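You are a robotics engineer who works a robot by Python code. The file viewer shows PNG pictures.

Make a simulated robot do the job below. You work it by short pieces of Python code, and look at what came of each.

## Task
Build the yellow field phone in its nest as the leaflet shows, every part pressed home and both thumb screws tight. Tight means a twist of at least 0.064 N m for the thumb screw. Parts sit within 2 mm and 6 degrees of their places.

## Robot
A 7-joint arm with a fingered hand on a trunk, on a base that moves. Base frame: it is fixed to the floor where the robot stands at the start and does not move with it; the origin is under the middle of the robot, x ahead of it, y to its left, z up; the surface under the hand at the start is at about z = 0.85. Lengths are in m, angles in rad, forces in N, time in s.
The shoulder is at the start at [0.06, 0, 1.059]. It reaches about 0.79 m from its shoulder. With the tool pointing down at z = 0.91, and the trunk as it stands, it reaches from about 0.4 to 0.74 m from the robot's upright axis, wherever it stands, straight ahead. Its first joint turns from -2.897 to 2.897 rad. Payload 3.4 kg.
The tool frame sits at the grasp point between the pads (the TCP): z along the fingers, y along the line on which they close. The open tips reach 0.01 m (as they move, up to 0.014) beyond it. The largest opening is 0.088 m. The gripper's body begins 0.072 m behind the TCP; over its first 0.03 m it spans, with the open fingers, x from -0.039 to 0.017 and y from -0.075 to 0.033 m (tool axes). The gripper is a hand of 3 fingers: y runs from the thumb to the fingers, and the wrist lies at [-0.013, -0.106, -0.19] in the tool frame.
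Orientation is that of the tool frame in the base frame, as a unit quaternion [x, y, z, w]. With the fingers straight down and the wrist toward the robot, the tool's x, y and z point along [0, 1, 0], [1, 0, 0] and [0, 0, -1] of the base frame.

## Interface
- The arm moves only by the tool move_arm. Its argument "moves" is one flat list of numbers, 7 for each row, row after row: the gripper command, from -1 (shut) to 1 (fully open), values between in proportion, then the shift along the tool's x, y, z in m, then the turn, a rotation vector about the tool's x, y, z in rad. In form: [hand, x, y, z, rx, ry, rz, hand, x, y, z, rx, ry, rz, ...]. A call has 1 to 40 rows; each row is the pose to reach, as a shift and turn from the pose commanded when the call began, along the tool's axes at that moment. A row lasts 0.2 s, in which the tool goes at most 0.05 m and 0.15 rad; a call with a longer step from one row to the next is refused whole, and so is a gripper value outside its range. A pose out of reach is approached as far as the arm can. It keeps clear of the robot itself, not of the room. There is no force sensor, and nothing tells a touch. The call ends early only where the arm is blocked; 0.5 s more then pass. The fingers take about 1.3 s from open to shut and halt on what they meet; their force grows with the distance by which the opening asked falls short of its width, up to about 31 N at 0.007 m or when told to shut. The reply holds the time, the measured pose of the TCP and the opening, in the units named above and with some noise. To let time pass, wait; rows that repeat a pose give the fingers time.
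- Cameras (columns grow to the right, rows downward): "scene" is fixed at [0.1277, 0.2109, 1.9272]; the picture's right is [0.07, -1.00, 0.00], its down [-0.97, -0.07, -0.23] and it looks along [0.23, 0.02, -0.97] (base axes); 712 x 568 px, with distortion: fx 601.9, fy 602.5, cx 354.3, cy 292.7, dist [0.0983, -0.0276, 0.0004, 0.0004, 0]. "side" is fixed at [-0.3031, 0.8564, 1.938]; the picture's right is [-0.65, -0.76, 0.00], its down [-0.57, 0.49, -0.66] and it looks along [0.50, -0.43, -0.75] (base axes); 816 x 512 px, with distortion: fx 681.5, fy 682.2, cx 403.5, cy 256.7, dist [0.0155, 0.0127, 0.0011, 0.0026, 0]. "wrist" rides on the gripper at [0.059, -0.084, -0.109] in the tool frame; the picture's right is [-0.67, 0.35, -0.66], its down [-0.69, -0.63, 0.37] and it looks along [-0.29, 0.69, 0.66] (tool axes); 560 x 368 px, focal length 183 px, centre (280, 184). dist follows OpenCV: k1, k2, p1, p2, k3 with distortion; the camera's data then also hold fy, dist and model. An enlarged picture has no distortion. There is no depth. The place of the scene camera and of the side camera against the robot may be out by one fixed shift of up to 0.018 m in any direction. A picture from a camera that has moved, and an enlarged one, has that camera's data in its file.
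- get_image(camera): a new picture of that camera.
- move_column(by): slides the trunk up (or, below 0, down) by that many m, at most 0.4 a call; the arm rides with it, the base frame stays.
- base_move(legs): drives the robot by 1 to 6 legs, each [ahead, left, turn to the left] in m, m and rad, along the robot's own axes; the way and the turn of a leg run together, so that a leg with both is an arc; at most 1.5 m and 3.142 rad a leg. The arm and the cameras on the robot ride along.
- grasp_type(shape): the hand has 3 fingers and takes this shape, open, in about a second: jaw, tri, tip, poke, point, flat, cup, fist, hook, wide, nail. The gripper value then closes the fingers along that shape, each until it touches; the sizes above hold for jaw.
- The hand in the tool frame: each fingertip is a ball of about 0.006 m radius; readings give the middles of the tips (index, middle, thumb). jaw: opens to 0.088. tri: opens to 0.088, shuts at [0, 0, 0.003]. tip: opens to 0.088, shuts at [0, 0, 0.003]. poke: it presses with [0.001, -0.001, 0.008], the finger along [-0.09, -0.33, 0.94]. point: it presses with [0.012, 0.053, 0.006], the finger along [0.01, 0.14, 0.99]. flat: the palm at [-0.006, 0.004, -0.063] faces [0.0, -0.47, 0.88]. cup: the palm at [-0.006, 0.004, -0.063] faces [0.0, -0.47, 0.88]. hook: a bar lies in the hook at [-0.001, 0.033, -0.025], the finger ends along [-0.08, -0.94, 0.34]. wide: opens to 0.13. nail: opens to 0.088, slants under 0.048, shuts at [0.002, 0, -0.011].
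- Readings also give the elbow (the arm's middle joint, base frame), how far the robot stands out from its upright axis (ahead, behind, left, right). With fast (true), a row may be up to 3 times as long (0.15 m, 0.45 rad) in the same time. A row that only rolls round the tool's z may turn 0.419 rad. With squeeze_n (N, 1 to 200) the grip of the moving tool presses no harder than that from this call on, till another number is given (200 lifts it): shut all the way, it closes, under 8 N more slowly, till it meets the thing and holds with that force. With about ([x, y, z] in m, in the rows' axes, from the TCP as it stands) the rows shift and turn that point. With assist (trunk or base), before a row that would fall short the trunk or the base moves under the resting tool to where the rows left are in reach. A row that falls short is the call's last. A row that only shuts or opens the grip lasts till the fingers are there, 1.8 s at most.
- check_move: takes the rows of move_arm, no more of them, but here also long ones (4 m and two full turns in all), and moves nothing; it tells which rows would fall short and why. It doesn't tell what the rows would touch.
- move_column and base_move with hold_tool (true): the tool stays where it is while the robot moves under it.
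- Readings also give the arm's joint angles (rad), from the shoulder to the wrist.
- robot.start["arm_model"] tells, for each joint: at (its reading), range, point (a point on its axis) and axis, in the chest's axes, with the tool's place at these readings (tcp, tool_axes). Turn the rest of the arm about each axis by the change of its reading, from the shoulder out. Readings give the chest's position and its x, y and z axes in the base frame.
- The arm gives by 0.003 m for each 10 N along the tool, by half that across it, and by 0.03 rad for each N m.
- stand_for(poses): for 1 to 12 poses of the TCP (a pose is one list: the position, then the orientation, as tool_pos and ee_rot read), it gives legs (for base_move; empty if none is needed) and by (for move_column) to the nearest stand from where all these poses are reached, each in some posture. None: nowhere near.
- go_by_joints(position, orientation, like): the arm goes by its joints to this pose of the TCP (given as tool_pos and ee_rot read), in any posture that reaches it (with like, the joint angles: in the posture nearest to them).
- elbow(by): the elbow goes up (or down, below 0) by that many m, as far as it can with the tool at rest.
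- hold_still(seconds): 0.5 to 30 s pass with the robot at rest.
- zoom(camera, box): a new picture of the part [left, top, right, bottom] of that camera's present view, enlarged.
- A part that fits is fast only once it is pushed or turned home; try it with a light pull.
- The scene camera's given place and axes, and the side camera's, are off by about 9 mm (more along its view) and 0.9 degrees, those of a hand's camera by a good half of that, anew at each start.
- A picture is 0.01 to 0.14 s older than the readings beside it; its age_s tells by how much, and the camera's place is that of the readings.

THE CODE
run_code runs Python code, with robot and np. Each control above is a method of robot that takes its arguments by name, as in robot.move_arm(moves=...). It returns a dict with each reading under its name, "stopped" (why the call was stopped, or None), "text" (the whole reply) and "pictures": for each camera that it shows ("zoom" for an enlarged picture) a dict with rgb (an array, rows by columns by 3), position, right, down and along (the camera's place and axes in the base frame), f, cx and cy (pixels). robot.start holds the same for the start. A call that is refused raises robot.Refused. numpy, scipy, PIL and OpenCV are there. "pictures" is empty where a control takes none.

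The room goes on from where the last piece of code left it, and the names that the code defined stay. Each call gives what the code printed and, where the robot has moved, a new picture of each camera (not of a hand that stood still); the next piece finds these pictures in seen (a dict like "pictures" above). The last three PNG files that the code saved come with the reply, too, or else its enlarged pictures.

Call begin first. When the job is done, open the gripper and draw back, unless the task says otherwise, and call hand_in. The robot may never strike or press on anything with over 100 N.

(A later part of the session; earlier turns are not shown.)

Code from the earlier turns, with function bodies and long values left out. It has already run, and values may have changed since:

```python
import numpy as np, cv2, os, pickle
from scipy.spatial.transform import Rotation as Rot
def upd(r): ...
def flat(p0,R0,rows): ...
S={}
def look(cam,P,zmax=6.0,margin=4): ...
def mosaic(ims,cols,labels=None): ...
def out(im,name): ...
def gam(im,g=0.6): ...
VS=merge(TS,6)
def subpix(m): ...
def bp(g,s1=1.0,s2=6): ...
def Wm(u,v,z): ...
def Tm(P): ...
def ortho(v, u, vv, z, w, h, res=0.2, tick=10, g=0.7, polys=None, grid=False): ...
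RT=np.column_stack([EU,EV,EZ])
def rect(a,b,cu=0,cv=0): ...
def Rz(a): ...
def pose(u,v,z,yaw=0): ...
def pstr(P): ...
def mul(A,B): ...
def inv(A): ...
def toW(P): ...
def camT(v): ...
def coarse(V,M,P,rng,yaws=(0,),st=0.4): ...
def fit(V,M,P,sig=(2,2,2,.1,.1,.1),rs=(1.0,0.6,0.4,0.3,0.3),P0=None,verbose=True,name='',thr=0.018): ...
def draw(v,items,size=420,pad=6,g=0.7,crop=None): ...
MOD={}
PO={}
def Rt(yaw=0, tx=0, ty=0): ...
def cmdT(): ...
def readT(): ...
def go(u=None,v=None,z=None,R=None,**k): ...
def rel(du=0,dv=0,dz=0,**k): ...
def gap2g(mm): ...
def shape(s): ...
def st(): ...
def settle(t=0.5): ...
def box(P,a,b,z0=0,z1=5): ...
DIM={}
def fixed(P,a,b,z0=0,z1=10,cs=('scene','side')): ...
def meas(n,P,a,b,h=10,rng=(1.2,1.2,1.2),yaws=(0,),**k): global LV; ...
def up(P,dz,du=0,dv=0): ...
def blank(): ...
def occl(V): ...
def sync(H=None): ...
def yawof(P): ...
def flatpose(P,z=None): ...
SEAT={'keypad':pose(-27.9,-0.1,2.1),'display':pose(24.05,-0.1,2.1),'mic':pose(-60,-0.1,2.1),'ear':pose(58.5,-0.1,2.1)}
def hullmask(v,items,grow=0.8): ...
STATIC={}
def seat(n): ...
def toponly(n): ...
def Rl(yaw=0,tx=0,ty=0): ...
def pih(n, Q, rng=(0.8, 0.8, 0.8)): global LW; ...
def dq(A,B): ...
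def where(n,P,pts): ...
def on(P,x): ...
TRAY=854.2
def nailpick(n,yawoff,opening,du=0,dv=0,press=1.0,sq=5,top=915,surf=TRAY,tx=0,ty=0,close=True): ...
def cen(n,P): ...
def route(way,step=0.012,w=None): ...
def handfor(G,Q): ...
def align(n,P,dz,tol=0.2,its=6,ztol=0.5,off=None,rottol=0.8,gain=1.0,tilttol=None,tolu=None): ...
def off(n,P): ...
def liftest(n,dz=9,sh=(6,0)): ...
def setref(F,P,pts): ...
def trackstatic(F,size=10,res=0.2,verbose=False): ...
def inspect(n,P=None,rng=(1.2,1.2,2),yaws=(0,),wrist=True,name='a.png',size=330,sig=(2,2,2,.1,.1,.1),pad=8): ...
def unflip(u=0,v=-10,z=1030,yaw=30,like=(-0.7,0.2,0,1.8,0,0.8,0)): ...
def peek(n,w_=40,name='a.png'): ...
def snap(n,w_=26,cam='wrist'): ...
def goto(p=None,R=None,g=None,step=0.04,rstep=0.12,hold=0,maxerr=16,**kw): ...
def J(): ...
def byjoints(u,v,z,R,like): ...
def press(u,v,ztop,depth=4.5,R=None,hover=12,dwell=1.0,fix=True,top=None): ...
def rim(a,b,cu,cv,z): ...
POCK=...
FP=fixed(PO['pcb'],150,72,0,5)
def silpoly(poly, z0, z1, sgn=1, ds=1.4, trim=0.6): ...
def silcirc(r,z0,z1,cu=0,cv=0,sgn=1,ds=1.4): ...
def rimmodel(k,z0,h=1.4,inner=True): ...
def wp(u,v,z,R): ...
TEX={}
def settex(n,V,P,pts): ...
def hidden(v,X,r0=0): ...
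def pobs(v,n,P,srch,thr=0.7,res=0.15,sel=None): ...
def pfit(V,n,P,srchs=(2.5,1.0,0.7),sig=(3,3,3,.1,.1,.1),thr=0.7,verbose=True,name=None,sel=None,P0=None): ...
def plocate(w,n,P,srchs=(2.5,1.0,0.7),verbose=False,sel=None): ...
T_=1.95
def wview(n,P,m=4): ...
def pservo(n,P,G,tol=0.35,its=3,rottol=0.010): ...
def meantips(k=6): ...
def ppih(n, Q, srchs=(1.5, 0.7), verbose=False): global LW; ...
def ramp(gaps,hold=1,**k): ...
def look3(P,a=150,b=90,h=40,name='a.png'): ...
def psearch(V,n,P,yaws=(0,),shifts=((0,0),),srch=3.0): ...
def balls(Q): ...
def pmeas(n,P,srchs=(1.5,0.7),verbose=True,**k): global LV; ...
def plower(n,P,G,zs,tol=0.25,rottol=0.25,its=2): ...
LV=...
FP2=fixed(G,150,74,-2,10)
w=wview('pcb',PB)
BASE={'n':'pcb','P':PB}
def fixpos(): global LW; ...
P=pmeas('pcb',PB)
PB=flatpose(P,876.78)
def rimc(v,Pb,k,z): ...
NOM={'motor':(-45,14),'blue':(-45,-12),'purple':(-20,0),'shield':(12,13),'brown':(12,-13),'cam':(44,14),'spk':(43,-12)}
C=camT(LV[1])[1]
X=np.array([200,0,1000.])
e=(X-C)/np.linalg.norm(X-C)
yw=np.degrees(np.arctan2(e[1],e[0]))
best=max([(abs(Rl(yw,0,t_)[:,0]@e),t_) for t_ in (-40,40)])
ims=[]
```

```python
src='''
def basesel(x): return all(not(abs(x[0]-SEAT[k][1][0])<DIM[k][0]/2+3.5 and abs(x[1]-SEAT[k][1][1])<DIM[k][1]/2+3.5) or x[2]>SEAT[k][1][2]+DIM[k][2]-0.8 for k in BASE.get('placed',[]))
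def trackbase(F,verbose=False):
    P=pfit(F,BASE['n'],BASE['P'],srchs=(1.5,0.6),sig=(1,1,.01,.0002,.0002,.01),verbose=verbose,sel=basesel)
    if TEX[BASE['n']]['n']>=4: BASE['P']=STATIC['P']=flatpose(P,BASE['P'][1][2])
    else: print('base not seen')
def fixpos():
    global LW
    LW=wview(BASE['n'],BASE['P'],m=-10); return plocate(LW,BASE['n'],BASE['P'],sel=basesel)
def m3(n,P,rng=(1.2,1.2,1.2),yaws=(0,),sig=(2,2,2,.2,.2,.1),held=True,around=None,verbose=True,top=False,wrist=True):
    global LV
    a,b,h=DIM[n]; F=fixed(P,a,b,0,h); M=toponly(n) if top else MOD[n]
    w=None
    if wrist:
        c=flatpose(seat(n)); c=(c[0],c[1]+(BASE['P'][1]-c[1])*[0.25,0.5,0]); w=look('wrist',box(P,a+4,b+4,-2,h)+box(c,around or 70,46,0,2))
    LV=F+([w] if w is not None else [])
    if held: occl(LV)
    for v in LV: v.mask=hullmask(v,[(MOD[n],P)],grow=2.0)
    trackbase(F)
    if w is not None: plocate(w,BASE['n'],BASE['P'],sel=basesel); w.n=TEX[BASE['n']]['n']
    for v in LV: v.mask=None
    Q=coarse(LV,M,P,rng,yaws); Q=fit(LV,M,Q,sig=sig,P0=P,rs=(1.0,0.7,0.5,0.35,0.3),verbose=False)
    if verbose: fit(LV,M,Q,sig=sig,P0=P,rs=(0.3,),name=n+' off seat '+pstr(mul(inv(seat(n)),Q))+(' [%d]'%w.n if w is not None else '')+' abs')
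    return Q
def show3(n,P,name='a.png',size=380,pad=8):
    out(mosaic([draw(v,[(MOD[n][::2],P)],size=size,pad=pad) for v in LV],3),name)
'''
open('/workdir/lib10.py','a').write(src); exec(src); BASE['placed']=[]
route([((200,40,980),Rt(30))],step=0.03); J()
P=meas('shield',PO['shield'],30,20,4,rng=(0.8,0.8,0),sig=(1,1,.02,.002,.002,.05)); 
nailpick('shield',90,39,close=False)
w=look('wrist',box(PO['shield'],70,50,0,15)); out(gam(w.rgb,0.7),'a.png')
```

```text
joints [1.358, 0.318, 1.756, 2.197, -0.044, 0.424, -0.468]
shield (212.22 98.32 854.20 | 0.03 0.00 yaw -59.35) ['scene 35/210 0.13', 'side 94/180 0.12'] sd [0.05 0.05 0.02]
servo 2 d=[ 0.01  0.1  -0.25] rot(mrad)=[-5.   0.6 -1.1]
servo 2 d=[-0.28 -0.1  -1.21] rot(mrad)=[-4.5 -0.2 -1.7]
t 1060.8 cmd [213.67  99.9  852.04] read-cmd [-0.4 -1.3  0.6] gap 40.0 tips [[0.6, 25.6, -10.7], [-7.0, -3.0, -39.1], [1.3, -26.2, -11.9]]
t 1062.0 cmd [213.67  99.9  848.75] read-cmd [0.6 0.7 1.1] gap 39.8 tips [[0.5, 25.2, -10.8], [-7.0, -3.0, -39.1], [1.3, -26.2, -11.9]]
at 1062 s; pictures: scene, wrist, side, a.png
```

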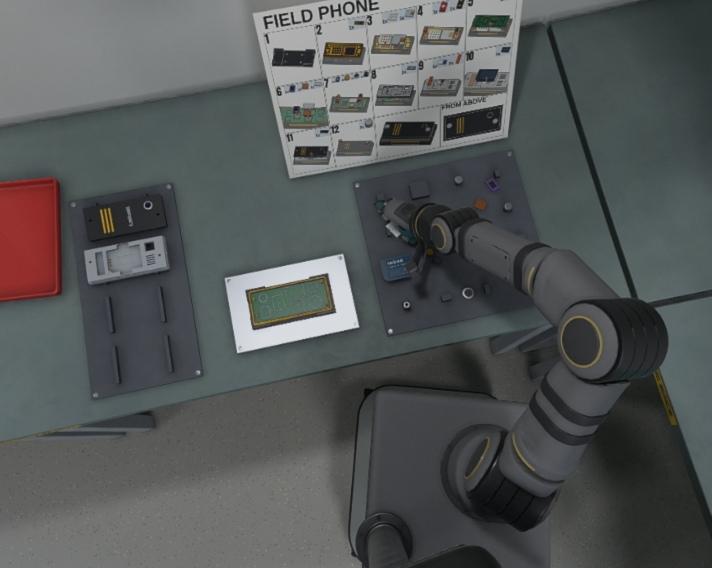

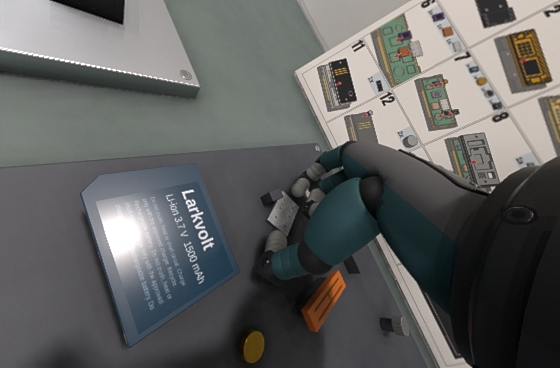

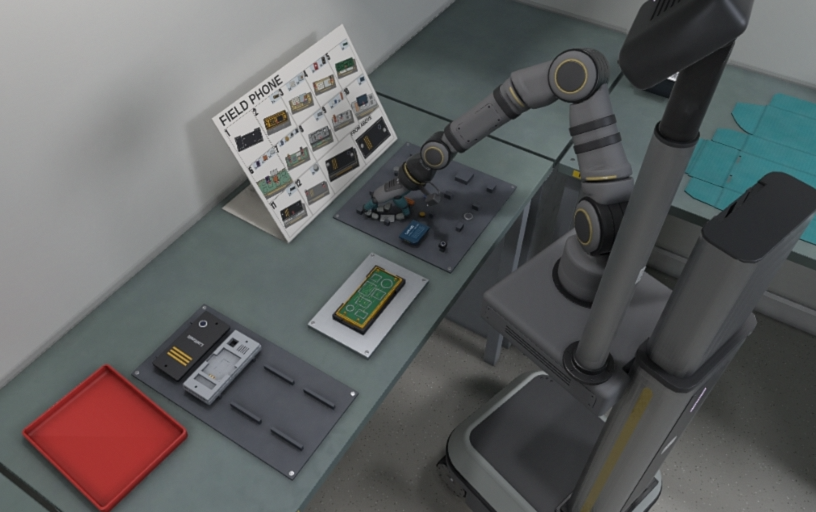

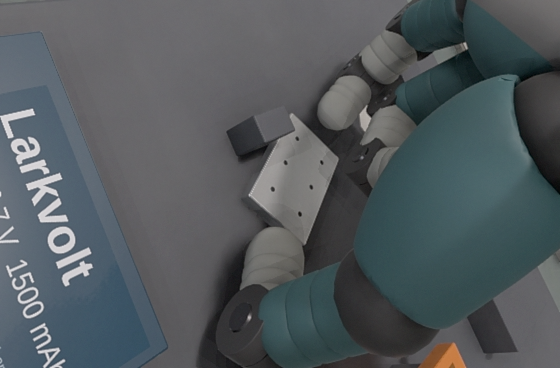

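```python
goto(g=-1,hold=1,squeeze_n=5); settle(); st()
rel(2,1.2,0.5,step=0.002)
Q=liftest('shield',dz=9,sh=(4,2.4)); print(pstr(Q))
```

```text
t 1064.0 cmd [213.67  99.9  848.75] read-cmd [1.2 1.2 1.3] gap 26.0 tips [[0.6, 17.8, -11.1], [-7.8, -3.1, -46.9], [1.9, -19.4, -11.8]]
t 1068.9 cmd [215.67 101.1  858.25] read-cmd [0.5 1.5 0. ] gap 25.3 tips [[0.6, 17.8, -11.1], [-6.8, -2.4, -48.1], [1.0, -20.1, -11.8]]
shield (215.10 100.64 860.36 | 2.65 -0.14 yaw -60.05) ['scene 56/164 0.07', 'side 82/149 0.12'] sd [0.08 0.11 0.11]
  wrist (214.40 100.41 861.05 | 5.96 -0.35 yaw -60.03) ['wrist 139/158 0.03'] sd [0.04 0.35 0.33]
tips in part [[-17.5, 1.6, 9.5], [20.4, 1.6, 10.1]]
shift [-0.19 -0.04  0.17] turn [-0.4 -1.5 -1.1]
t 1073.0 cmd [215.67 101.1  858.25] read-cmd [-0.9 -0.3  0.3] gap 25.3 tips [[2.2, 17.8, -11.1], [-6.8, -2.4, -48.1], [1.0, -20.1, -11.8]]
shield (214.96 100.23 859.83 | 9.51 -0.45 yaw -59.18) ['scene 55/120 0.05', 'side 96/148 0.08'] sd [0.09 0.11 0.11]
  wrist (214.47 100.67 860.15 | 8.08 0.12 yaw -58.84) ['wrist 144/157 0.04'] sd [0.04 0.32 0.31]
tips in part [[-18.3, -0.3, 10.2], [19.6, 0.8, 10.5]]
(1.14 0.20 -1.38 | -172.36 -0.20 yaw -90.71)
at 1073 s; pictures: scene, wrist, side, a.png
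```

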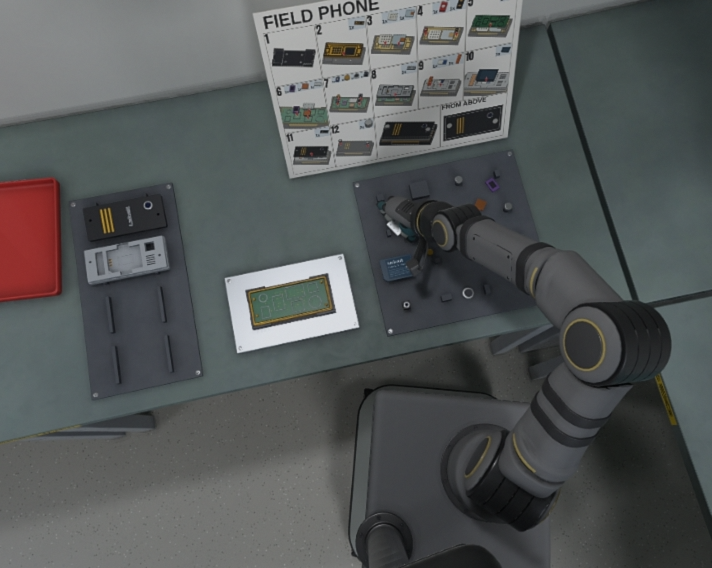

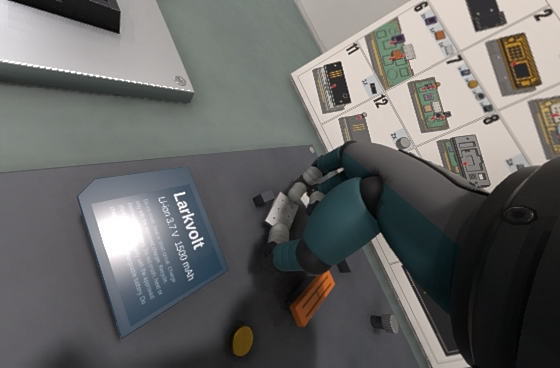

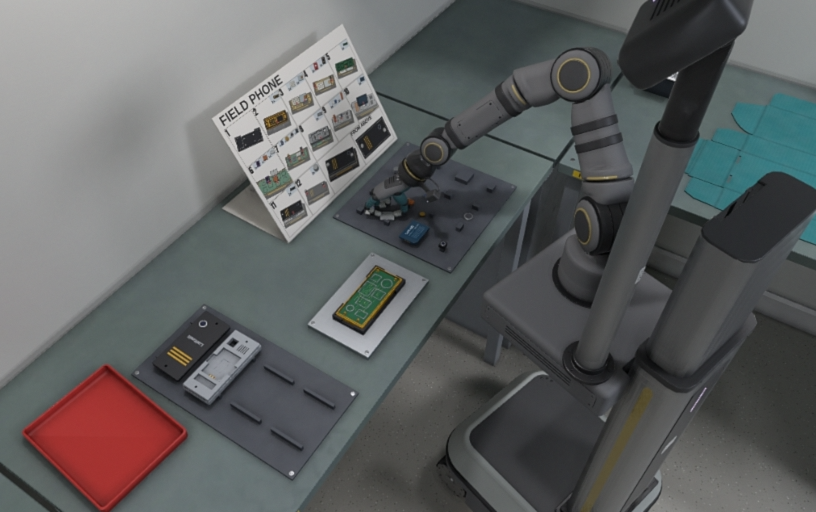

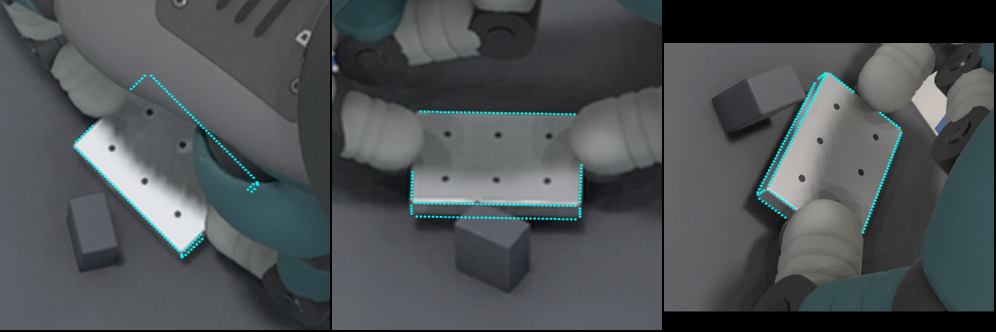

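```python
n='shield'; QS=Q
c=Tm(S['cp']); R0=S['cR']
p1,R1=handfor(pose(120,30,876,0),QS); p2,R2=handfor(up(seat(n),9),QS); print(p1,p2,np.degrees(Rot.from_matrix(Rt(90).T@R2).as_rotvec()))
route([((c[0],c[1],p1[2]),R0),((150,70,p1[2]),Rt(60,0,4)),(p1,R1),((110,25,p2[2]+1),R2),((p2[0],p2[1],p2[2]+1),R2)],step=0.01,w=22); st(); J()
Q=pih(n,QS); print(dq(QS,Q))
P=m3(n,mul(readT(),Q),rng=(1.6,1.6,1.2)); show3(n,P)
```

```text
[120.2208  30.9434 874.4787] [ 10.7452  14.2173 886.2087] [0.247  7.6411 0.7034]
t 1082.2 cmd [ 10.75  14.22 887.21] read-cmd [-0.9  0.4 -0.9] gap 24.7 tips [[0.8, 18.4, -10.7], [-6.8, -2.4, -48.1], [0.4, -19.7, -10.8]]
joints [0.222, 1.007, 1.192, 1.733, -0.393, 0.761, -0.895]
shift [ 0.06 -0.46  0.29] turn [-1.2 -4.4  1.1]
shield off seat (0.27 0.19 9.23 | 5.96 0.79 yaw -1.72) [30] abs (10.88 13.45 887.96 | 5.99 0.74 yaw -1.78) ['scene 80/153 0.11', 'side 79/162 0.13', 'wrist 102/165 0.11'] sd [0.05 0.04 0.08]
at 1082 s; pictures: scene, wrist, side, a.png
```

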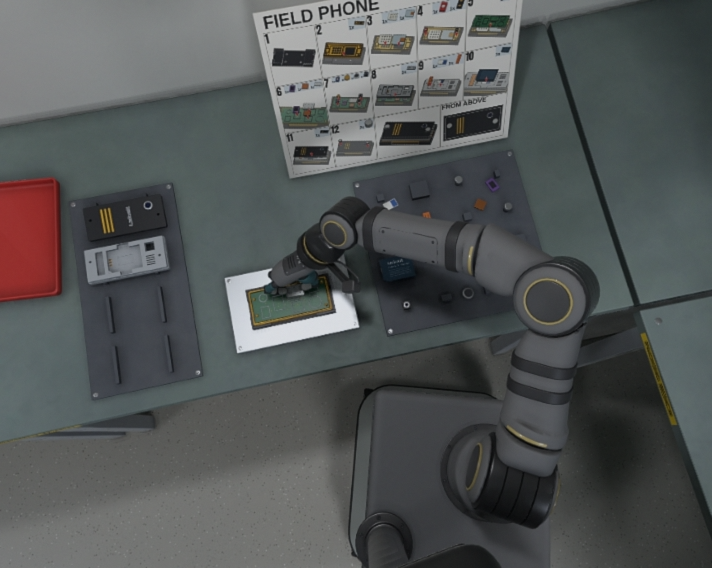

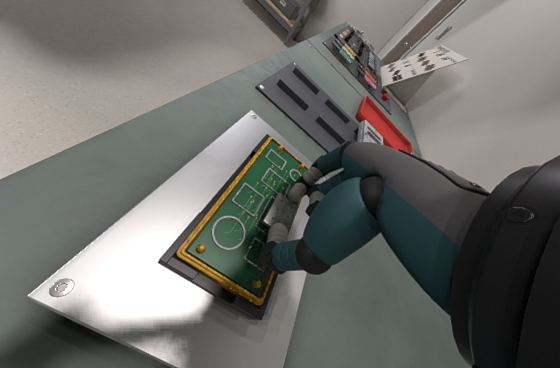

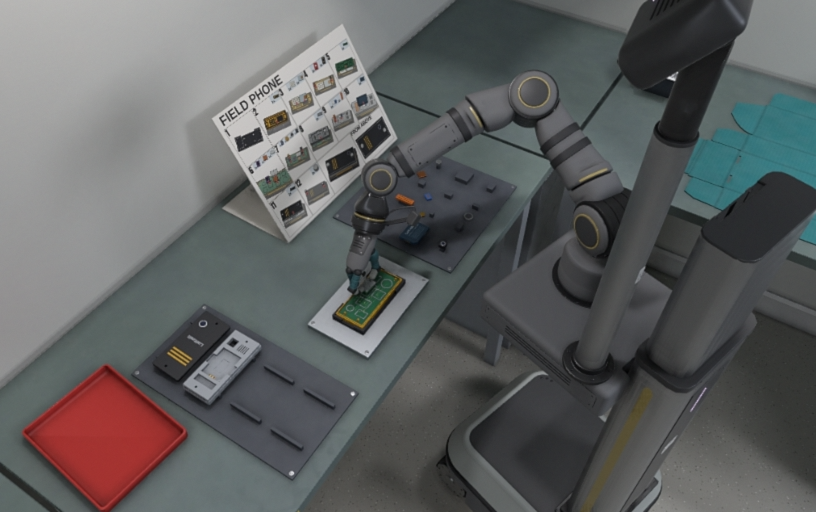

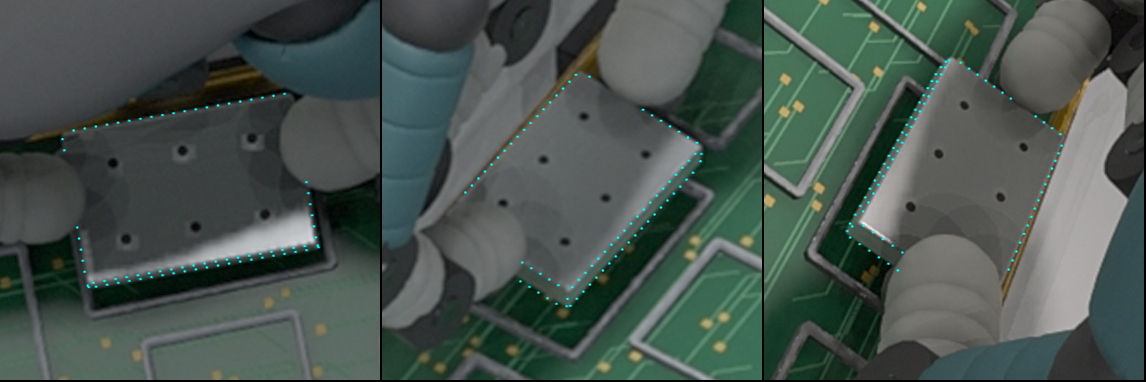

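```python
P=align(n,P,4.0,tol=0.25,its=4,rottol=0.7,tilttol=3.5); st(); print(where(n,P,[(x,y,0) for x,y in rect(29.8,19.85)])); show3(n,P)
```

```text
shield off seat (0.51 0.48 4.73 | 1.35 0.93 yaw -0.66) [30] abs (11.09 13.73 883.46 | 1.35 0.93 yaw -0.66) ['scene 92/153 0.06', 'side 110/163 0.08', 'wrist 106/141 0.05'] sd [0.05 0.04 0.07]
shield off seat (0.49 0.46 4.73 | 1.43 0.91 yaw -0.65) [30] abs (11.08 13.71 883.46 | 1.44 0.91 yaw -0.66) ['scene 91/153 0.05', 'side 111/163 0.08', 'wrist 100/138 0.05'] sd [0.05 0.04 0.07]
shield off seat (-0.24 0.64 4.12 | 1.58 0.89 yaw -0.67) [30] abs (10.34 13.89 882.86 | 1.59 0.89 yaw -0.69) ['scene 86/154 0.06', 'side 113/171 0.11', 'wrist 105/138 0.06'] sd [0.05 0.04 0.07]
shield off seat (-0.23 0.64 4.13 | 1.59 0.91 yaw -0.66) [30] abs (10.36 13.89 882.86 | 1.58 0.92 yaw -0.66) ['scene 85/154 0.05', 'side 114/171 0.11', 'wrist 105/138 0.06'] sd [0.05 0.04 0.07]
t 1086.4 cmd [  9.84  13.03 880.89] read-cmd [-0.1  2.4  1.2] gap 24.7 tips [[0.8, 18.4, -10.7], [-6.8, -2.4, -48.1], [0.4, -19.7, -10.8]]
[[-15.24  -9.11   4.09]
 [ 14.55  -9.45   3.62]
 [ 14.79  10.39   4.17]
 [-15.    10.73   4.64]]
at 1086 s; pictures: scene, wrist, side, a.png
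```

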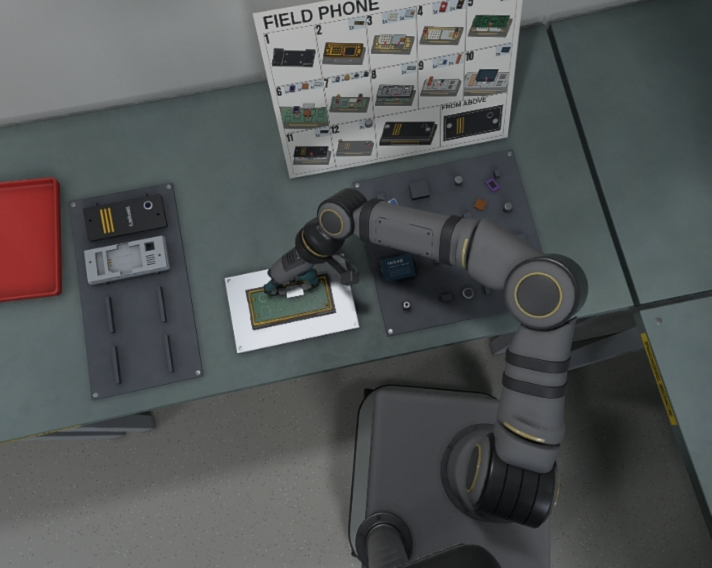

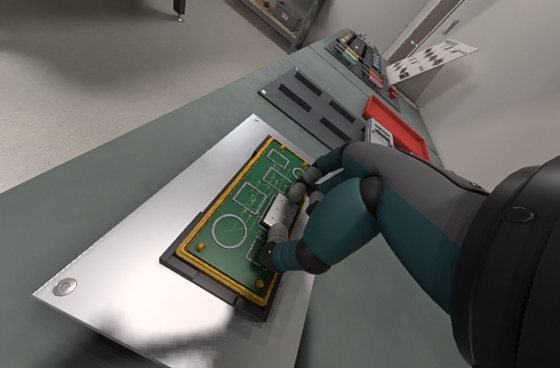

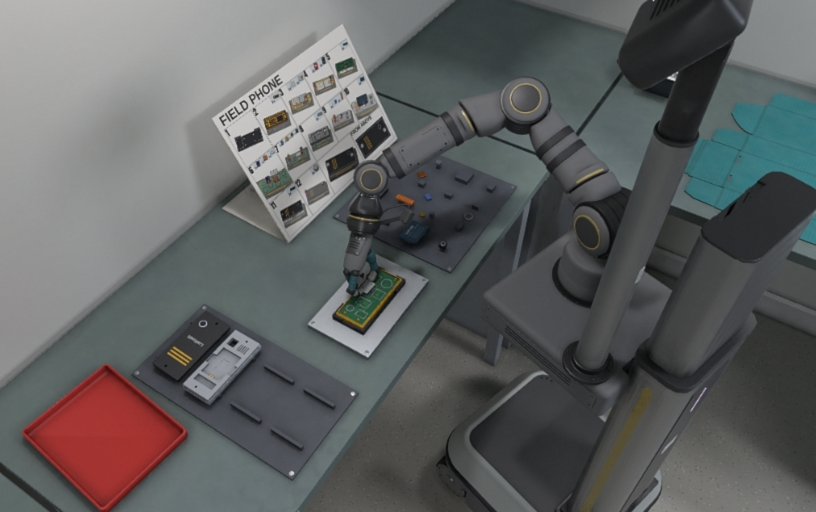

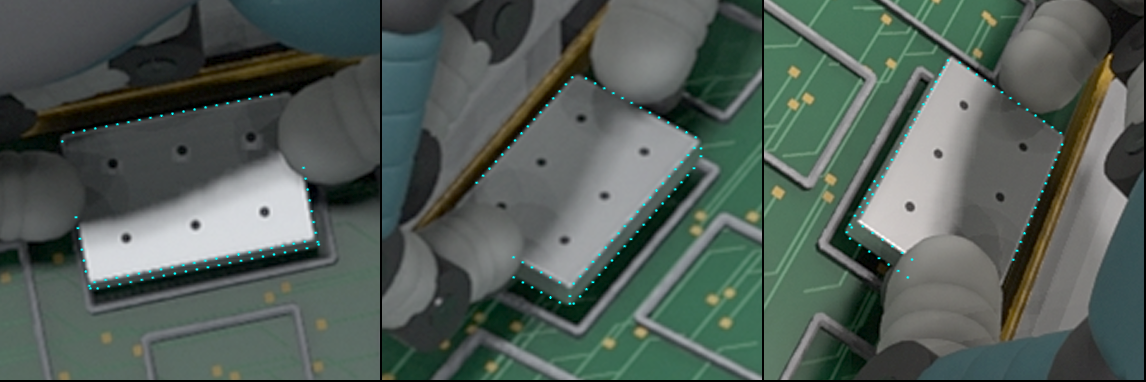

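```python
src='''
def trim(n,P,dz,tol=0.3,its=6,gain=0.6,aim=(0,0)):
    for i in range(its):
        e=off(n,P)[1]-[aim[0],aim[1],dz]
        if max(abs(e[:2]))<tol and abs(e[2])<0.6: break
        if Tm(S['p'])[2]-Tm(S['cp'])[2]>2.8 and e[2]>0: print('BLOCKED from below'); break
        d=-e*np.where(abs(e)>1,0.9,gain)*(abs(e)>np.array([tol*0.7,tol*0.7,0.5])); rel(*d,step=0.002); settle()
        P=m3(n,up(P,d[2],d[0],d[1]))
    return P
def sink(n,P,steps):
    for d in steps:
        rel(dz=-d,step=0.001); settle(); P=m3(n,up(P,-d*0.8),rng=(0.8,0.8,1.2)); st()
    return P
def release(n,P,w,lift=14):
    ramp([w+3.5],hold=3); st(); rel(dz=3,step=0.001); rel(dz=lift,step=0.005); settle()
'''
open('/workdir/lib10.py','a').write(src); exec(src)
P=trim(n,P,3.2,tol=0.3); st()
if max(abs(off(n,P)[1][:2]))<0.33: P=sink(n,P,[1.3,1.0])
show3(n,P)
```

```text
shield off seat (-0.27 -0.41 3.48 | 1.98 1.02 yaw -0.63) [29] abs (10.32 12.84 882.21 | 1.98 1.02 yaw -0.63) ['scene 78/153 0.08', 'side 98/161 0.09', 'wrist 91/116 0.06'] sd [0.05 0.04 0.07]
shield off seat (-0.28 -0.38 3.48 | 1.96 0.97 yaw -0.64) [29] abs (10.30 12.87 882.21 | 1.95 0.97 yaw -0.65) ['scene 78/153 0.08', 'side 99/161 0.09', 'wrist 93/117 0.06'] sd [0.05 0.04 0.07]
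shield off seat (0.45 0.14 3.83 | 1.58 0.98 yaw -0.57) [29] abs (11.03 13.39 882.56 | 1.58 0.99 yaw -0.56) ['scene 89/152 0.06', 'side 107/165 0.09', 'wrist 105/131 0.08'] sd [0.05 0.04 0.07]
shield off seat (0.10 -0.76 3.05 | 1.69 -0.99 yaw 2.09) [28] abs (10.68 12.49 881.78 | 1.68 -0.98 yaw 2.08) ['scene 90/153 0.07', 'side 100/164 0.07', 'wrist 109/161 0.04'] sd [0.05 0.04 0.07]
shield off seat (0.56 0.21 2.43 | 1.83 -1.01 yaw 1.90) [29] abs (11.14 13.46 881.16 | 1.82 -1.00 yaw 1.91) ['scene 87/153 0.06', 'side 100/168 0.08', 'wrist 129/168 0.06'] sd [0.05 0.04 0.07]
shield off seat (0.17 -0.43 3.68 | 1.81 -0.93 yaw 1.92) [29] abs (10.75 12.82 882.40 | 1.81 -0.94 yaw 1.91) ['scene 87/152 0.08', 'side 100/168 0.09', 'wrist 122/166 0.05'] sd [0.05 0.04 0.07]
t 1093.2 cmd [  9.69  13.45 880.41] read-cmd [0.5 0.3 0.9] gap 24.4 tips [[1.1, 18.7, -10.0], [-6.8, -2.4, -48.1], [0.4, -19.7, -10.8]]
at 1093 s; pictures: scene, wrist, side, a.png
```

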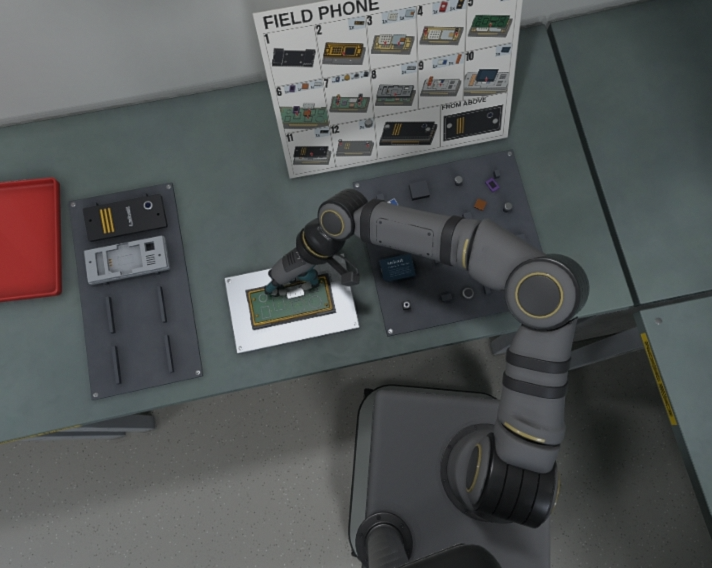

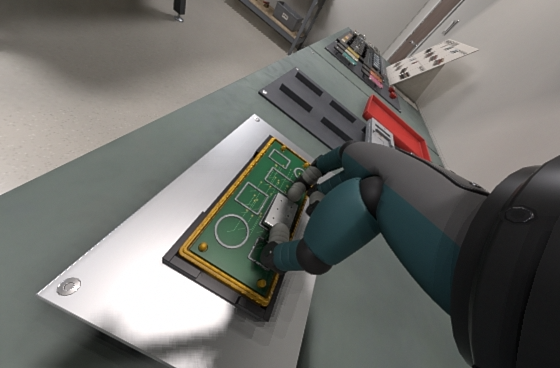

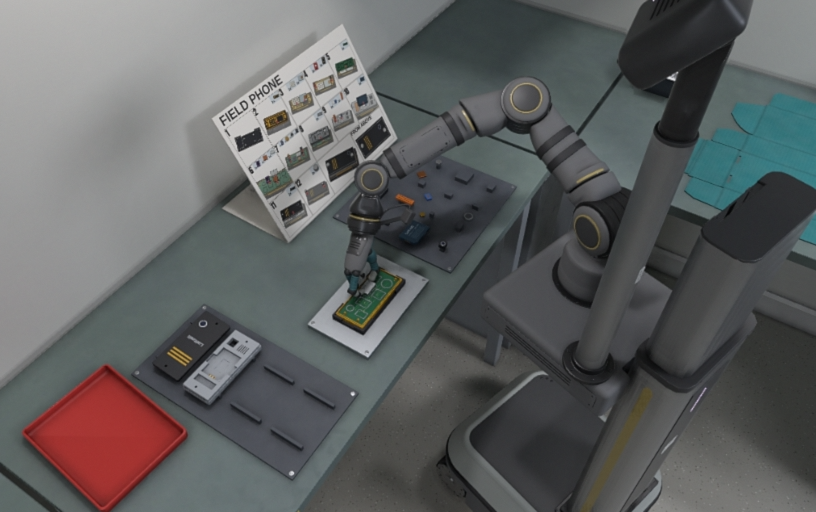

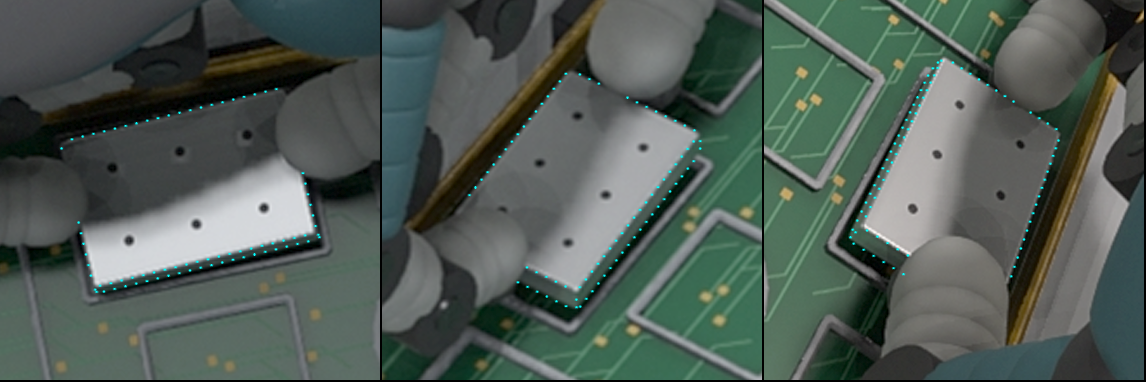

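```python
src='''
def trim(n,P,dz,tol=0.25,its=5,gain=0.8,aim=(0,0),rottol=0.6,hop=3.0,top=False):
    for i in range(its):
        E=off(n,P); e=E[1]-[aim[0],aim[1],dz]; yw=yawof(E) if rottol else 0
        if max(abs(e[:2]))<tol and abs(e[2])<0.7 and abs(yw)<=rottol: break
        d=-e*np.where(abs(e)>1,0.95,gain)*(abs(e)>np.array([tol*0.5,tol*0.5,0.4])); r=-yw*0.8 if abs(yw)>rottol*0.8 else 0
        P0=(Rz(np.radians(r))@P[0],P[1]+d); p,R=toW(mul(mul(P0,inv(P)),cmdT())); U,_,Vt=np.linalg.svd(R)
        goto(p+[0,0,hop/1000],U@Vt,step=0.003); goto(p,step=0.0015); settle()
        P=m3(n,P0,top=top)
    return P
'''
open('/workdir/lib10.py','a').write(src); exec(src)
P=trim(n,P,2.9,tol=0.25); st(); show3(n,P)
```

```text
shield off seat (-0.27 -0.85 3.23 | 1.63 -0.90 yaw -1.12) [27] abs (10.31 12.41 881.95 | 1.61 -0.90 yaw -1.12) ['scene 87/154 0.07', 'side 94/171 0.10', 'wrist 97/147 0.05'] sd [0.05 0.04 0.07]
shield off seat (-0.11 -0.16 2.42 | 2.01 -1.14 yaw -0.76) [29] abs (10.47 13.09 881.14 | 2.03 -1.15 yaw -0.77) ['scene 82/154 0.07', 'side 91/172 0.11', 'wrist 86/125 0.06'] sd [0.05 0.04 0.07]
shield off seat (-0.65 -0.05 4.20 | 1.89 -1.09 yaw -0.20) [29] abs (9.91 13.18 882.93 | 1.89 -1.10 yaw -0.23) ['scene 90/155 0.09', 'side 120/171 0.09', 'wrist 83/116 0.05'] sd [0.05 0.04 0.07]
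shield off seat (0.14 0.85 2.36 | 2.13 -1.14 yaw -0.19) [29] abs (10.69 14.08 881.09 | 2.14 -1.15 yaw -0.20) ['scene 87/154 0.10', 'side 116/166 0.09', 'wrist 96/116 0.05'] sd [0.05 0.04 0.08]
shield off seat (0.42 -0.35 2.55 | 3.22 1.95 yaw -0.63) [29] abs (10.98 12.88 881.28 | 3.22 1.94 yaw -0.64) ['scene 86/153 0.07', 'side 90/169 0.12', 'wrist 96/125 0.08'] sd [0.05 0.04 0.07]
t 1103.2 cmd [ 10.16  13.92 879.38] read-cmd [-0.5 -0.3  1.5] gap 24.0 tips [[1.2, 17.1, -11.3], [-6.8, -2.4, -48.1], [1.3, -21.4, -9.7]]
at 1103 s; pictures: scene, wrist, side, a.png
```

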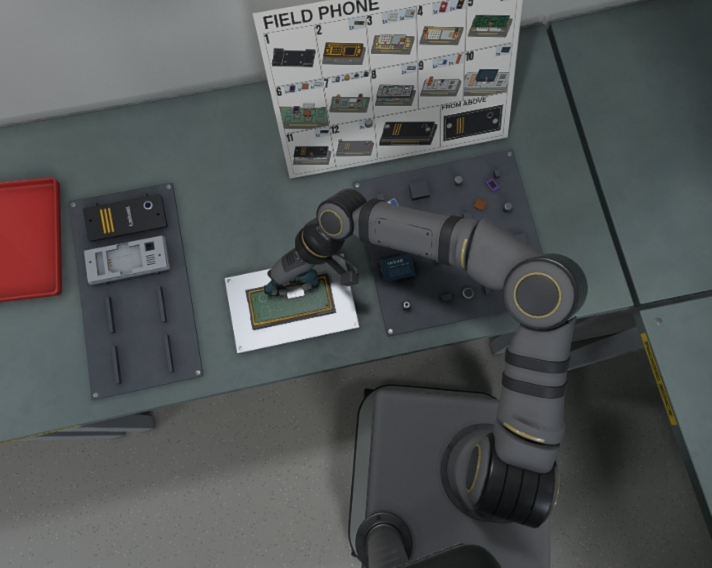

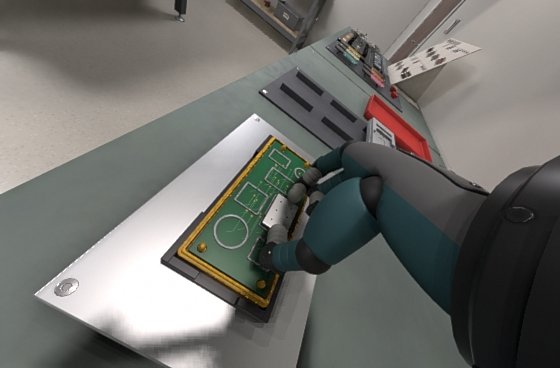

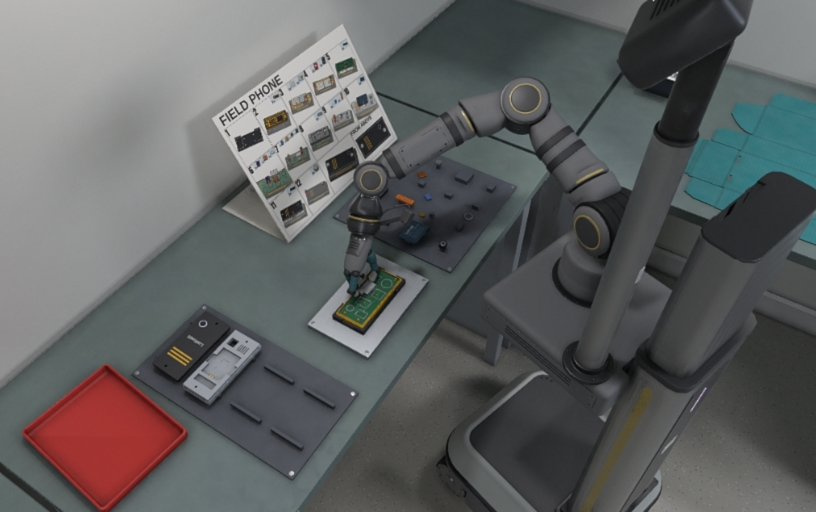

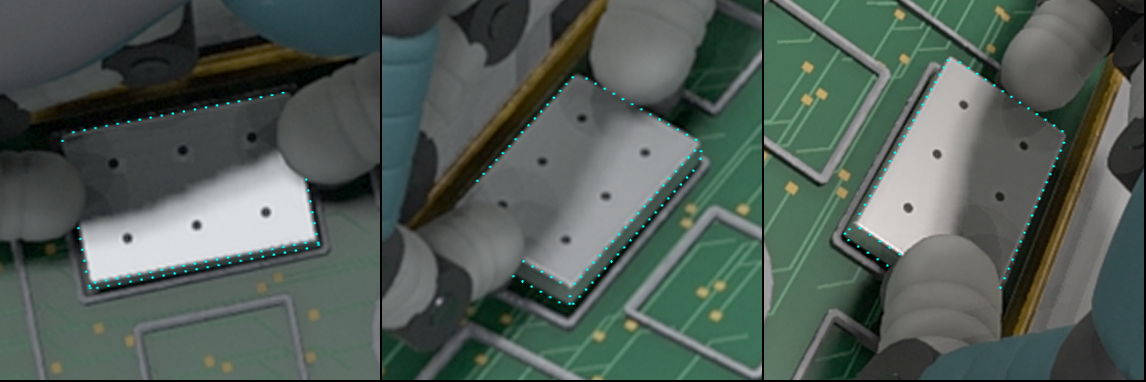

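```python
src='''
def path(pts,R=None):
    # one row for each table-frame point
    R=S['cR'] if R is None else R; rows=[(Wm(*p),R,S['g']) for p in pts]
    for i in range(0,len(rows),40):
        ch=rows[i:i+40]; r=upd(robot.move_arm(moves=flat(S['cp'],S['cR'],ch))); S['cp'],S['cR']=ch[-1][0].copy(),ch[-1][1].copy()
        if r.get('stopped') or 'short' in r['text']: print(r['text']); sync(); raise RuntimeError('stopped')
    settle()
def spiral(du,dv,dz,r=0.7,turns=2,per=8):
    c=Tm(S['cp'])+[du,dv,0]; N=turns*per; pts=[]
    for i in range(N):
        a=2*np.pi*i/per; k=min(1,(i+1)/per*2,(N-i)/per*2); pts.append(c+[r*k*np.cos(a),r*k*np.sin(a),dz*(i+1)/N])
    path(pts+[c+[0,0,dz]])
'''
open('/workdir/lib10.py','a').write(src); exec(src)
spiral(-0.35,0.3,-1.6,r=0.7); st(); P=m3(n,up(P,-1.5,-0.3,0.3)); print(where(n,P,[(x,y,0) for x,y in rect(29.8,19.85)])); show3(n,P)
```

```text
t 1107.3 cmd [  9.81  14.22 877.78] read-cmd [-0.5 -0.   0.9] gap 24.1 tips [[1.2, 17.1, -11.3], [-6.8, -2.4, -48.1], [2.4, -20.2, -10.7]]
shield off seat (0.37 0.32 0.41 | 3.38 0.77 yaw -0.81) [28] abs (10.92 13.55 879.14 | 3.39 0.73 yaw -0.83) ['scene 79/151 0.09', 'side 109/169 0.08', 'wrist 93/121 0.09'] sd [0.05 0.04 0.07]
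[[-14.67  -9.37   0.02]
 [ 15.12  -9.8   -0.38]
 [ 15.42  10.02   0.79]
 [-14.38  10.44   1.19]]
at 1107 s; pictures: scene, wrist, side, a.png
```

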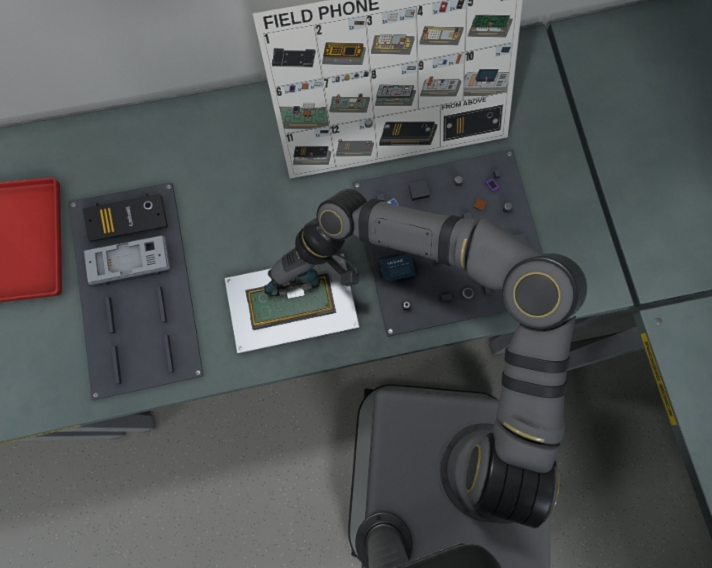

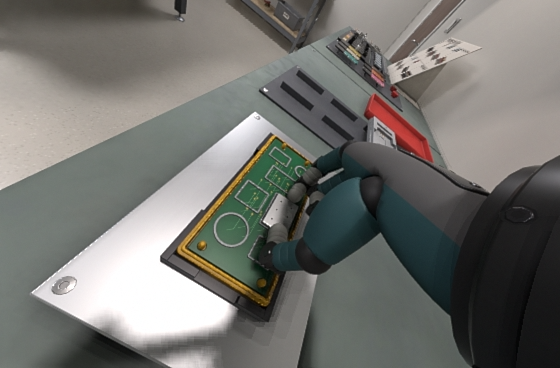

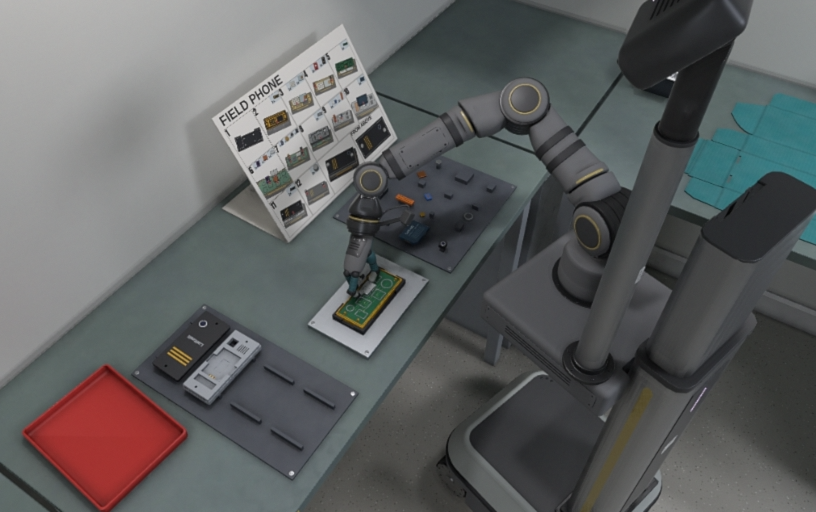

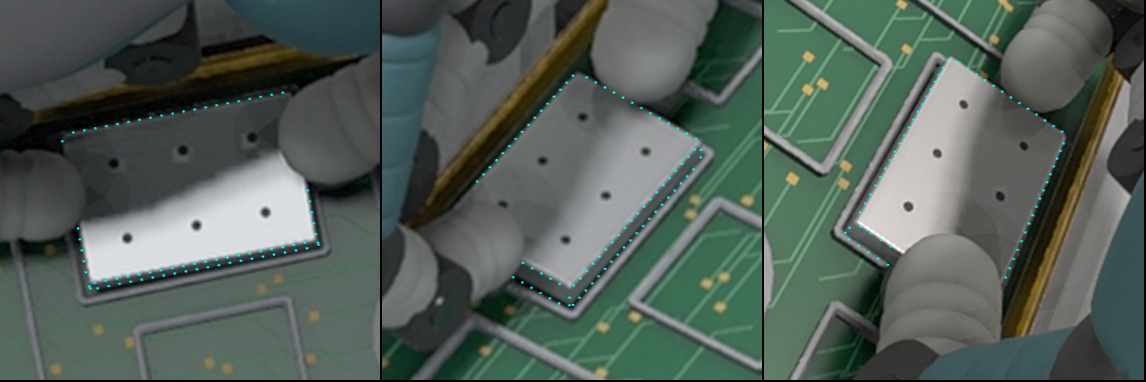

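```python
rel(0,-0.3,0); settle(); release(n,P,30); goto(R=Rt(90),step=0.01); go(25,55,915,step=0.02); settle()
P=inspect(n,name='a.png',size=380)
```

```text
t 1110.0 cmd [  9.81  13.92 877.78] read-cmd [-0.5  0.3  1. ] gap 33.5 tips [[1.0, 22.0, -9.9], [-7.3, -3.6, -39.7], [0.4, -24.6, -12.2]]
shield off seat (0.20 0.22 -0.59 | 0.42 -0.32 yaw -0.22) [37] abs (10.76 13.46 878.14 | 0.40 -0.32 yaw -0.23) ['scene 47/132 0.20', 'side 106/132 0.07', 'wrist 89/132 0.06'] sd [0.04 0.05 0.05]
at 1115 s; pictures: scene, wrist, side, a.png
```

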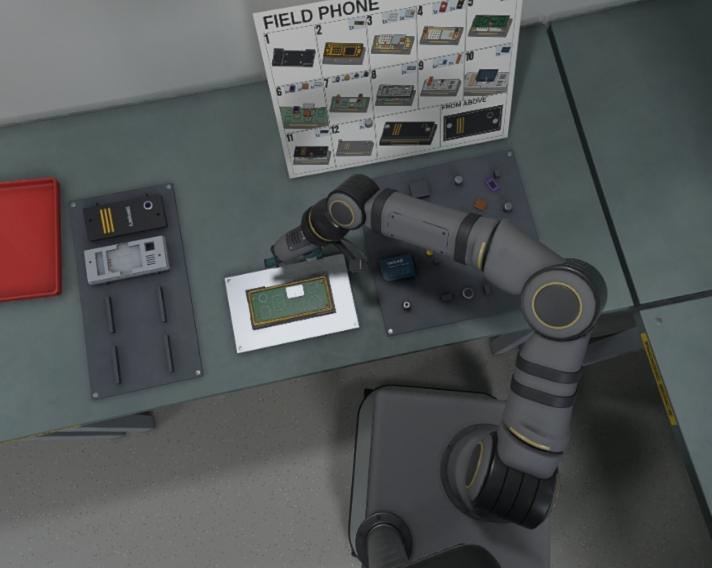

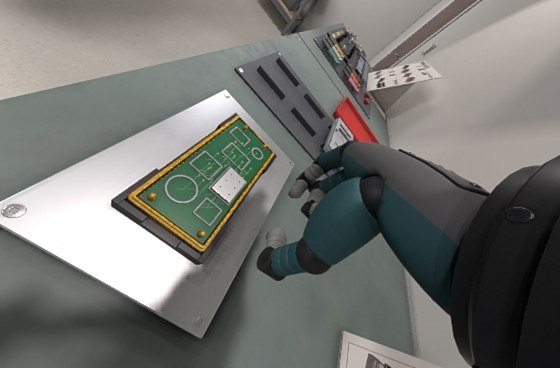

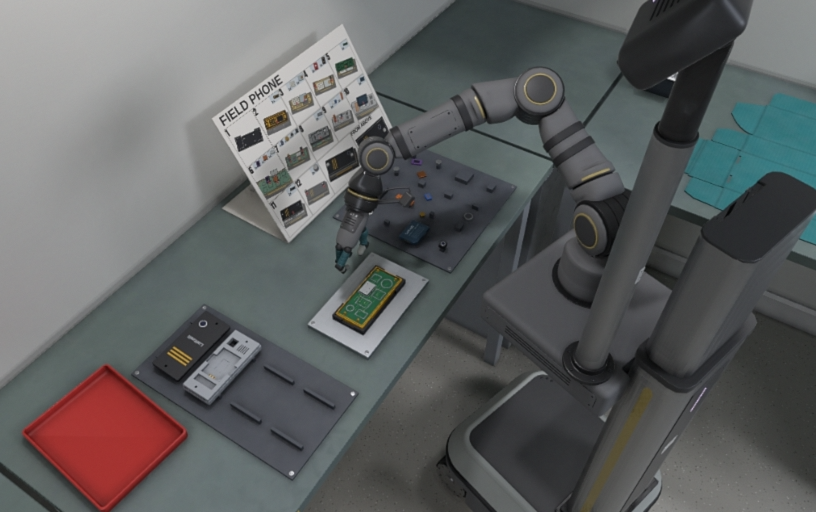

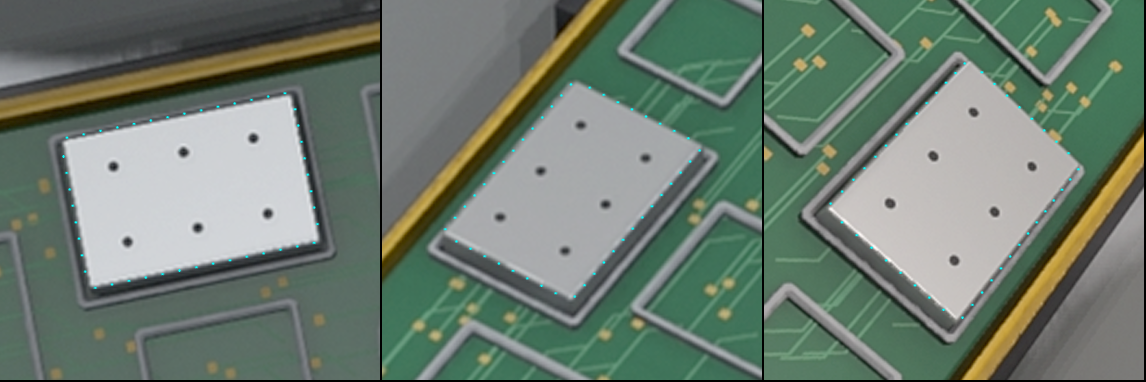

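```python
BASE['placed']=['shield']; NAILC=np.array([1.2,0,-11.0]); n='brown'
PO[n]=flatpose(meas(n,PO[n],18,18,4,rng=(0.8,0.8,0),sig=(1,1,.02,.002,.002,.05)),TRAY)
route([((200,70,930),Rt(80)),((376,110,925),Rt(47))],step=0.035); J()
nailpick(n,84.5,25,du=-1.0,close=False)
w=look('wrist',box(PO[n],80,60,0,15)); out(gam(w.rgb,0.7),'a.png')
```

```text
brown (376.62 110.25 854.20 | -0.00 0.01 yaw -37.45) ['scene 83/123 0.09', 'side 83/150 0.12'] sd [0.04 0.04 0.02]
joints [0.993, 0.953, 1.199, 1.604, -0.351, 0.829, -1.035]
servo 2 d=[-0.08  0.5  -0.5 ] rot(mrad)=[-1.7  2.5  1.4]
servo 1 d=[0.16 0.14 0.41] rot(mrad)=[-2.5  2.4 -0.2]
t 1127.8 cmd [377.23 112.51 853.75] read-cmd [-1.1 -0.2 -0.6] gap 25.4 tips [[1.0, 19.8, -9.4], [-7.4, -3.4, -39.4], [0.6, -18.9, -12.4]]
t 1129.2 cmd [377.23 112.51 848.85] read-cmd [0.7 0.3 1.4] gap 26.3 tips [[2.6, 18.7, -11.0], [-7.4, -3.4, -39.4], [0.6, -18.9, -12.4]]
at 1129 s; pictures: scene, wrist, side, a.png
```

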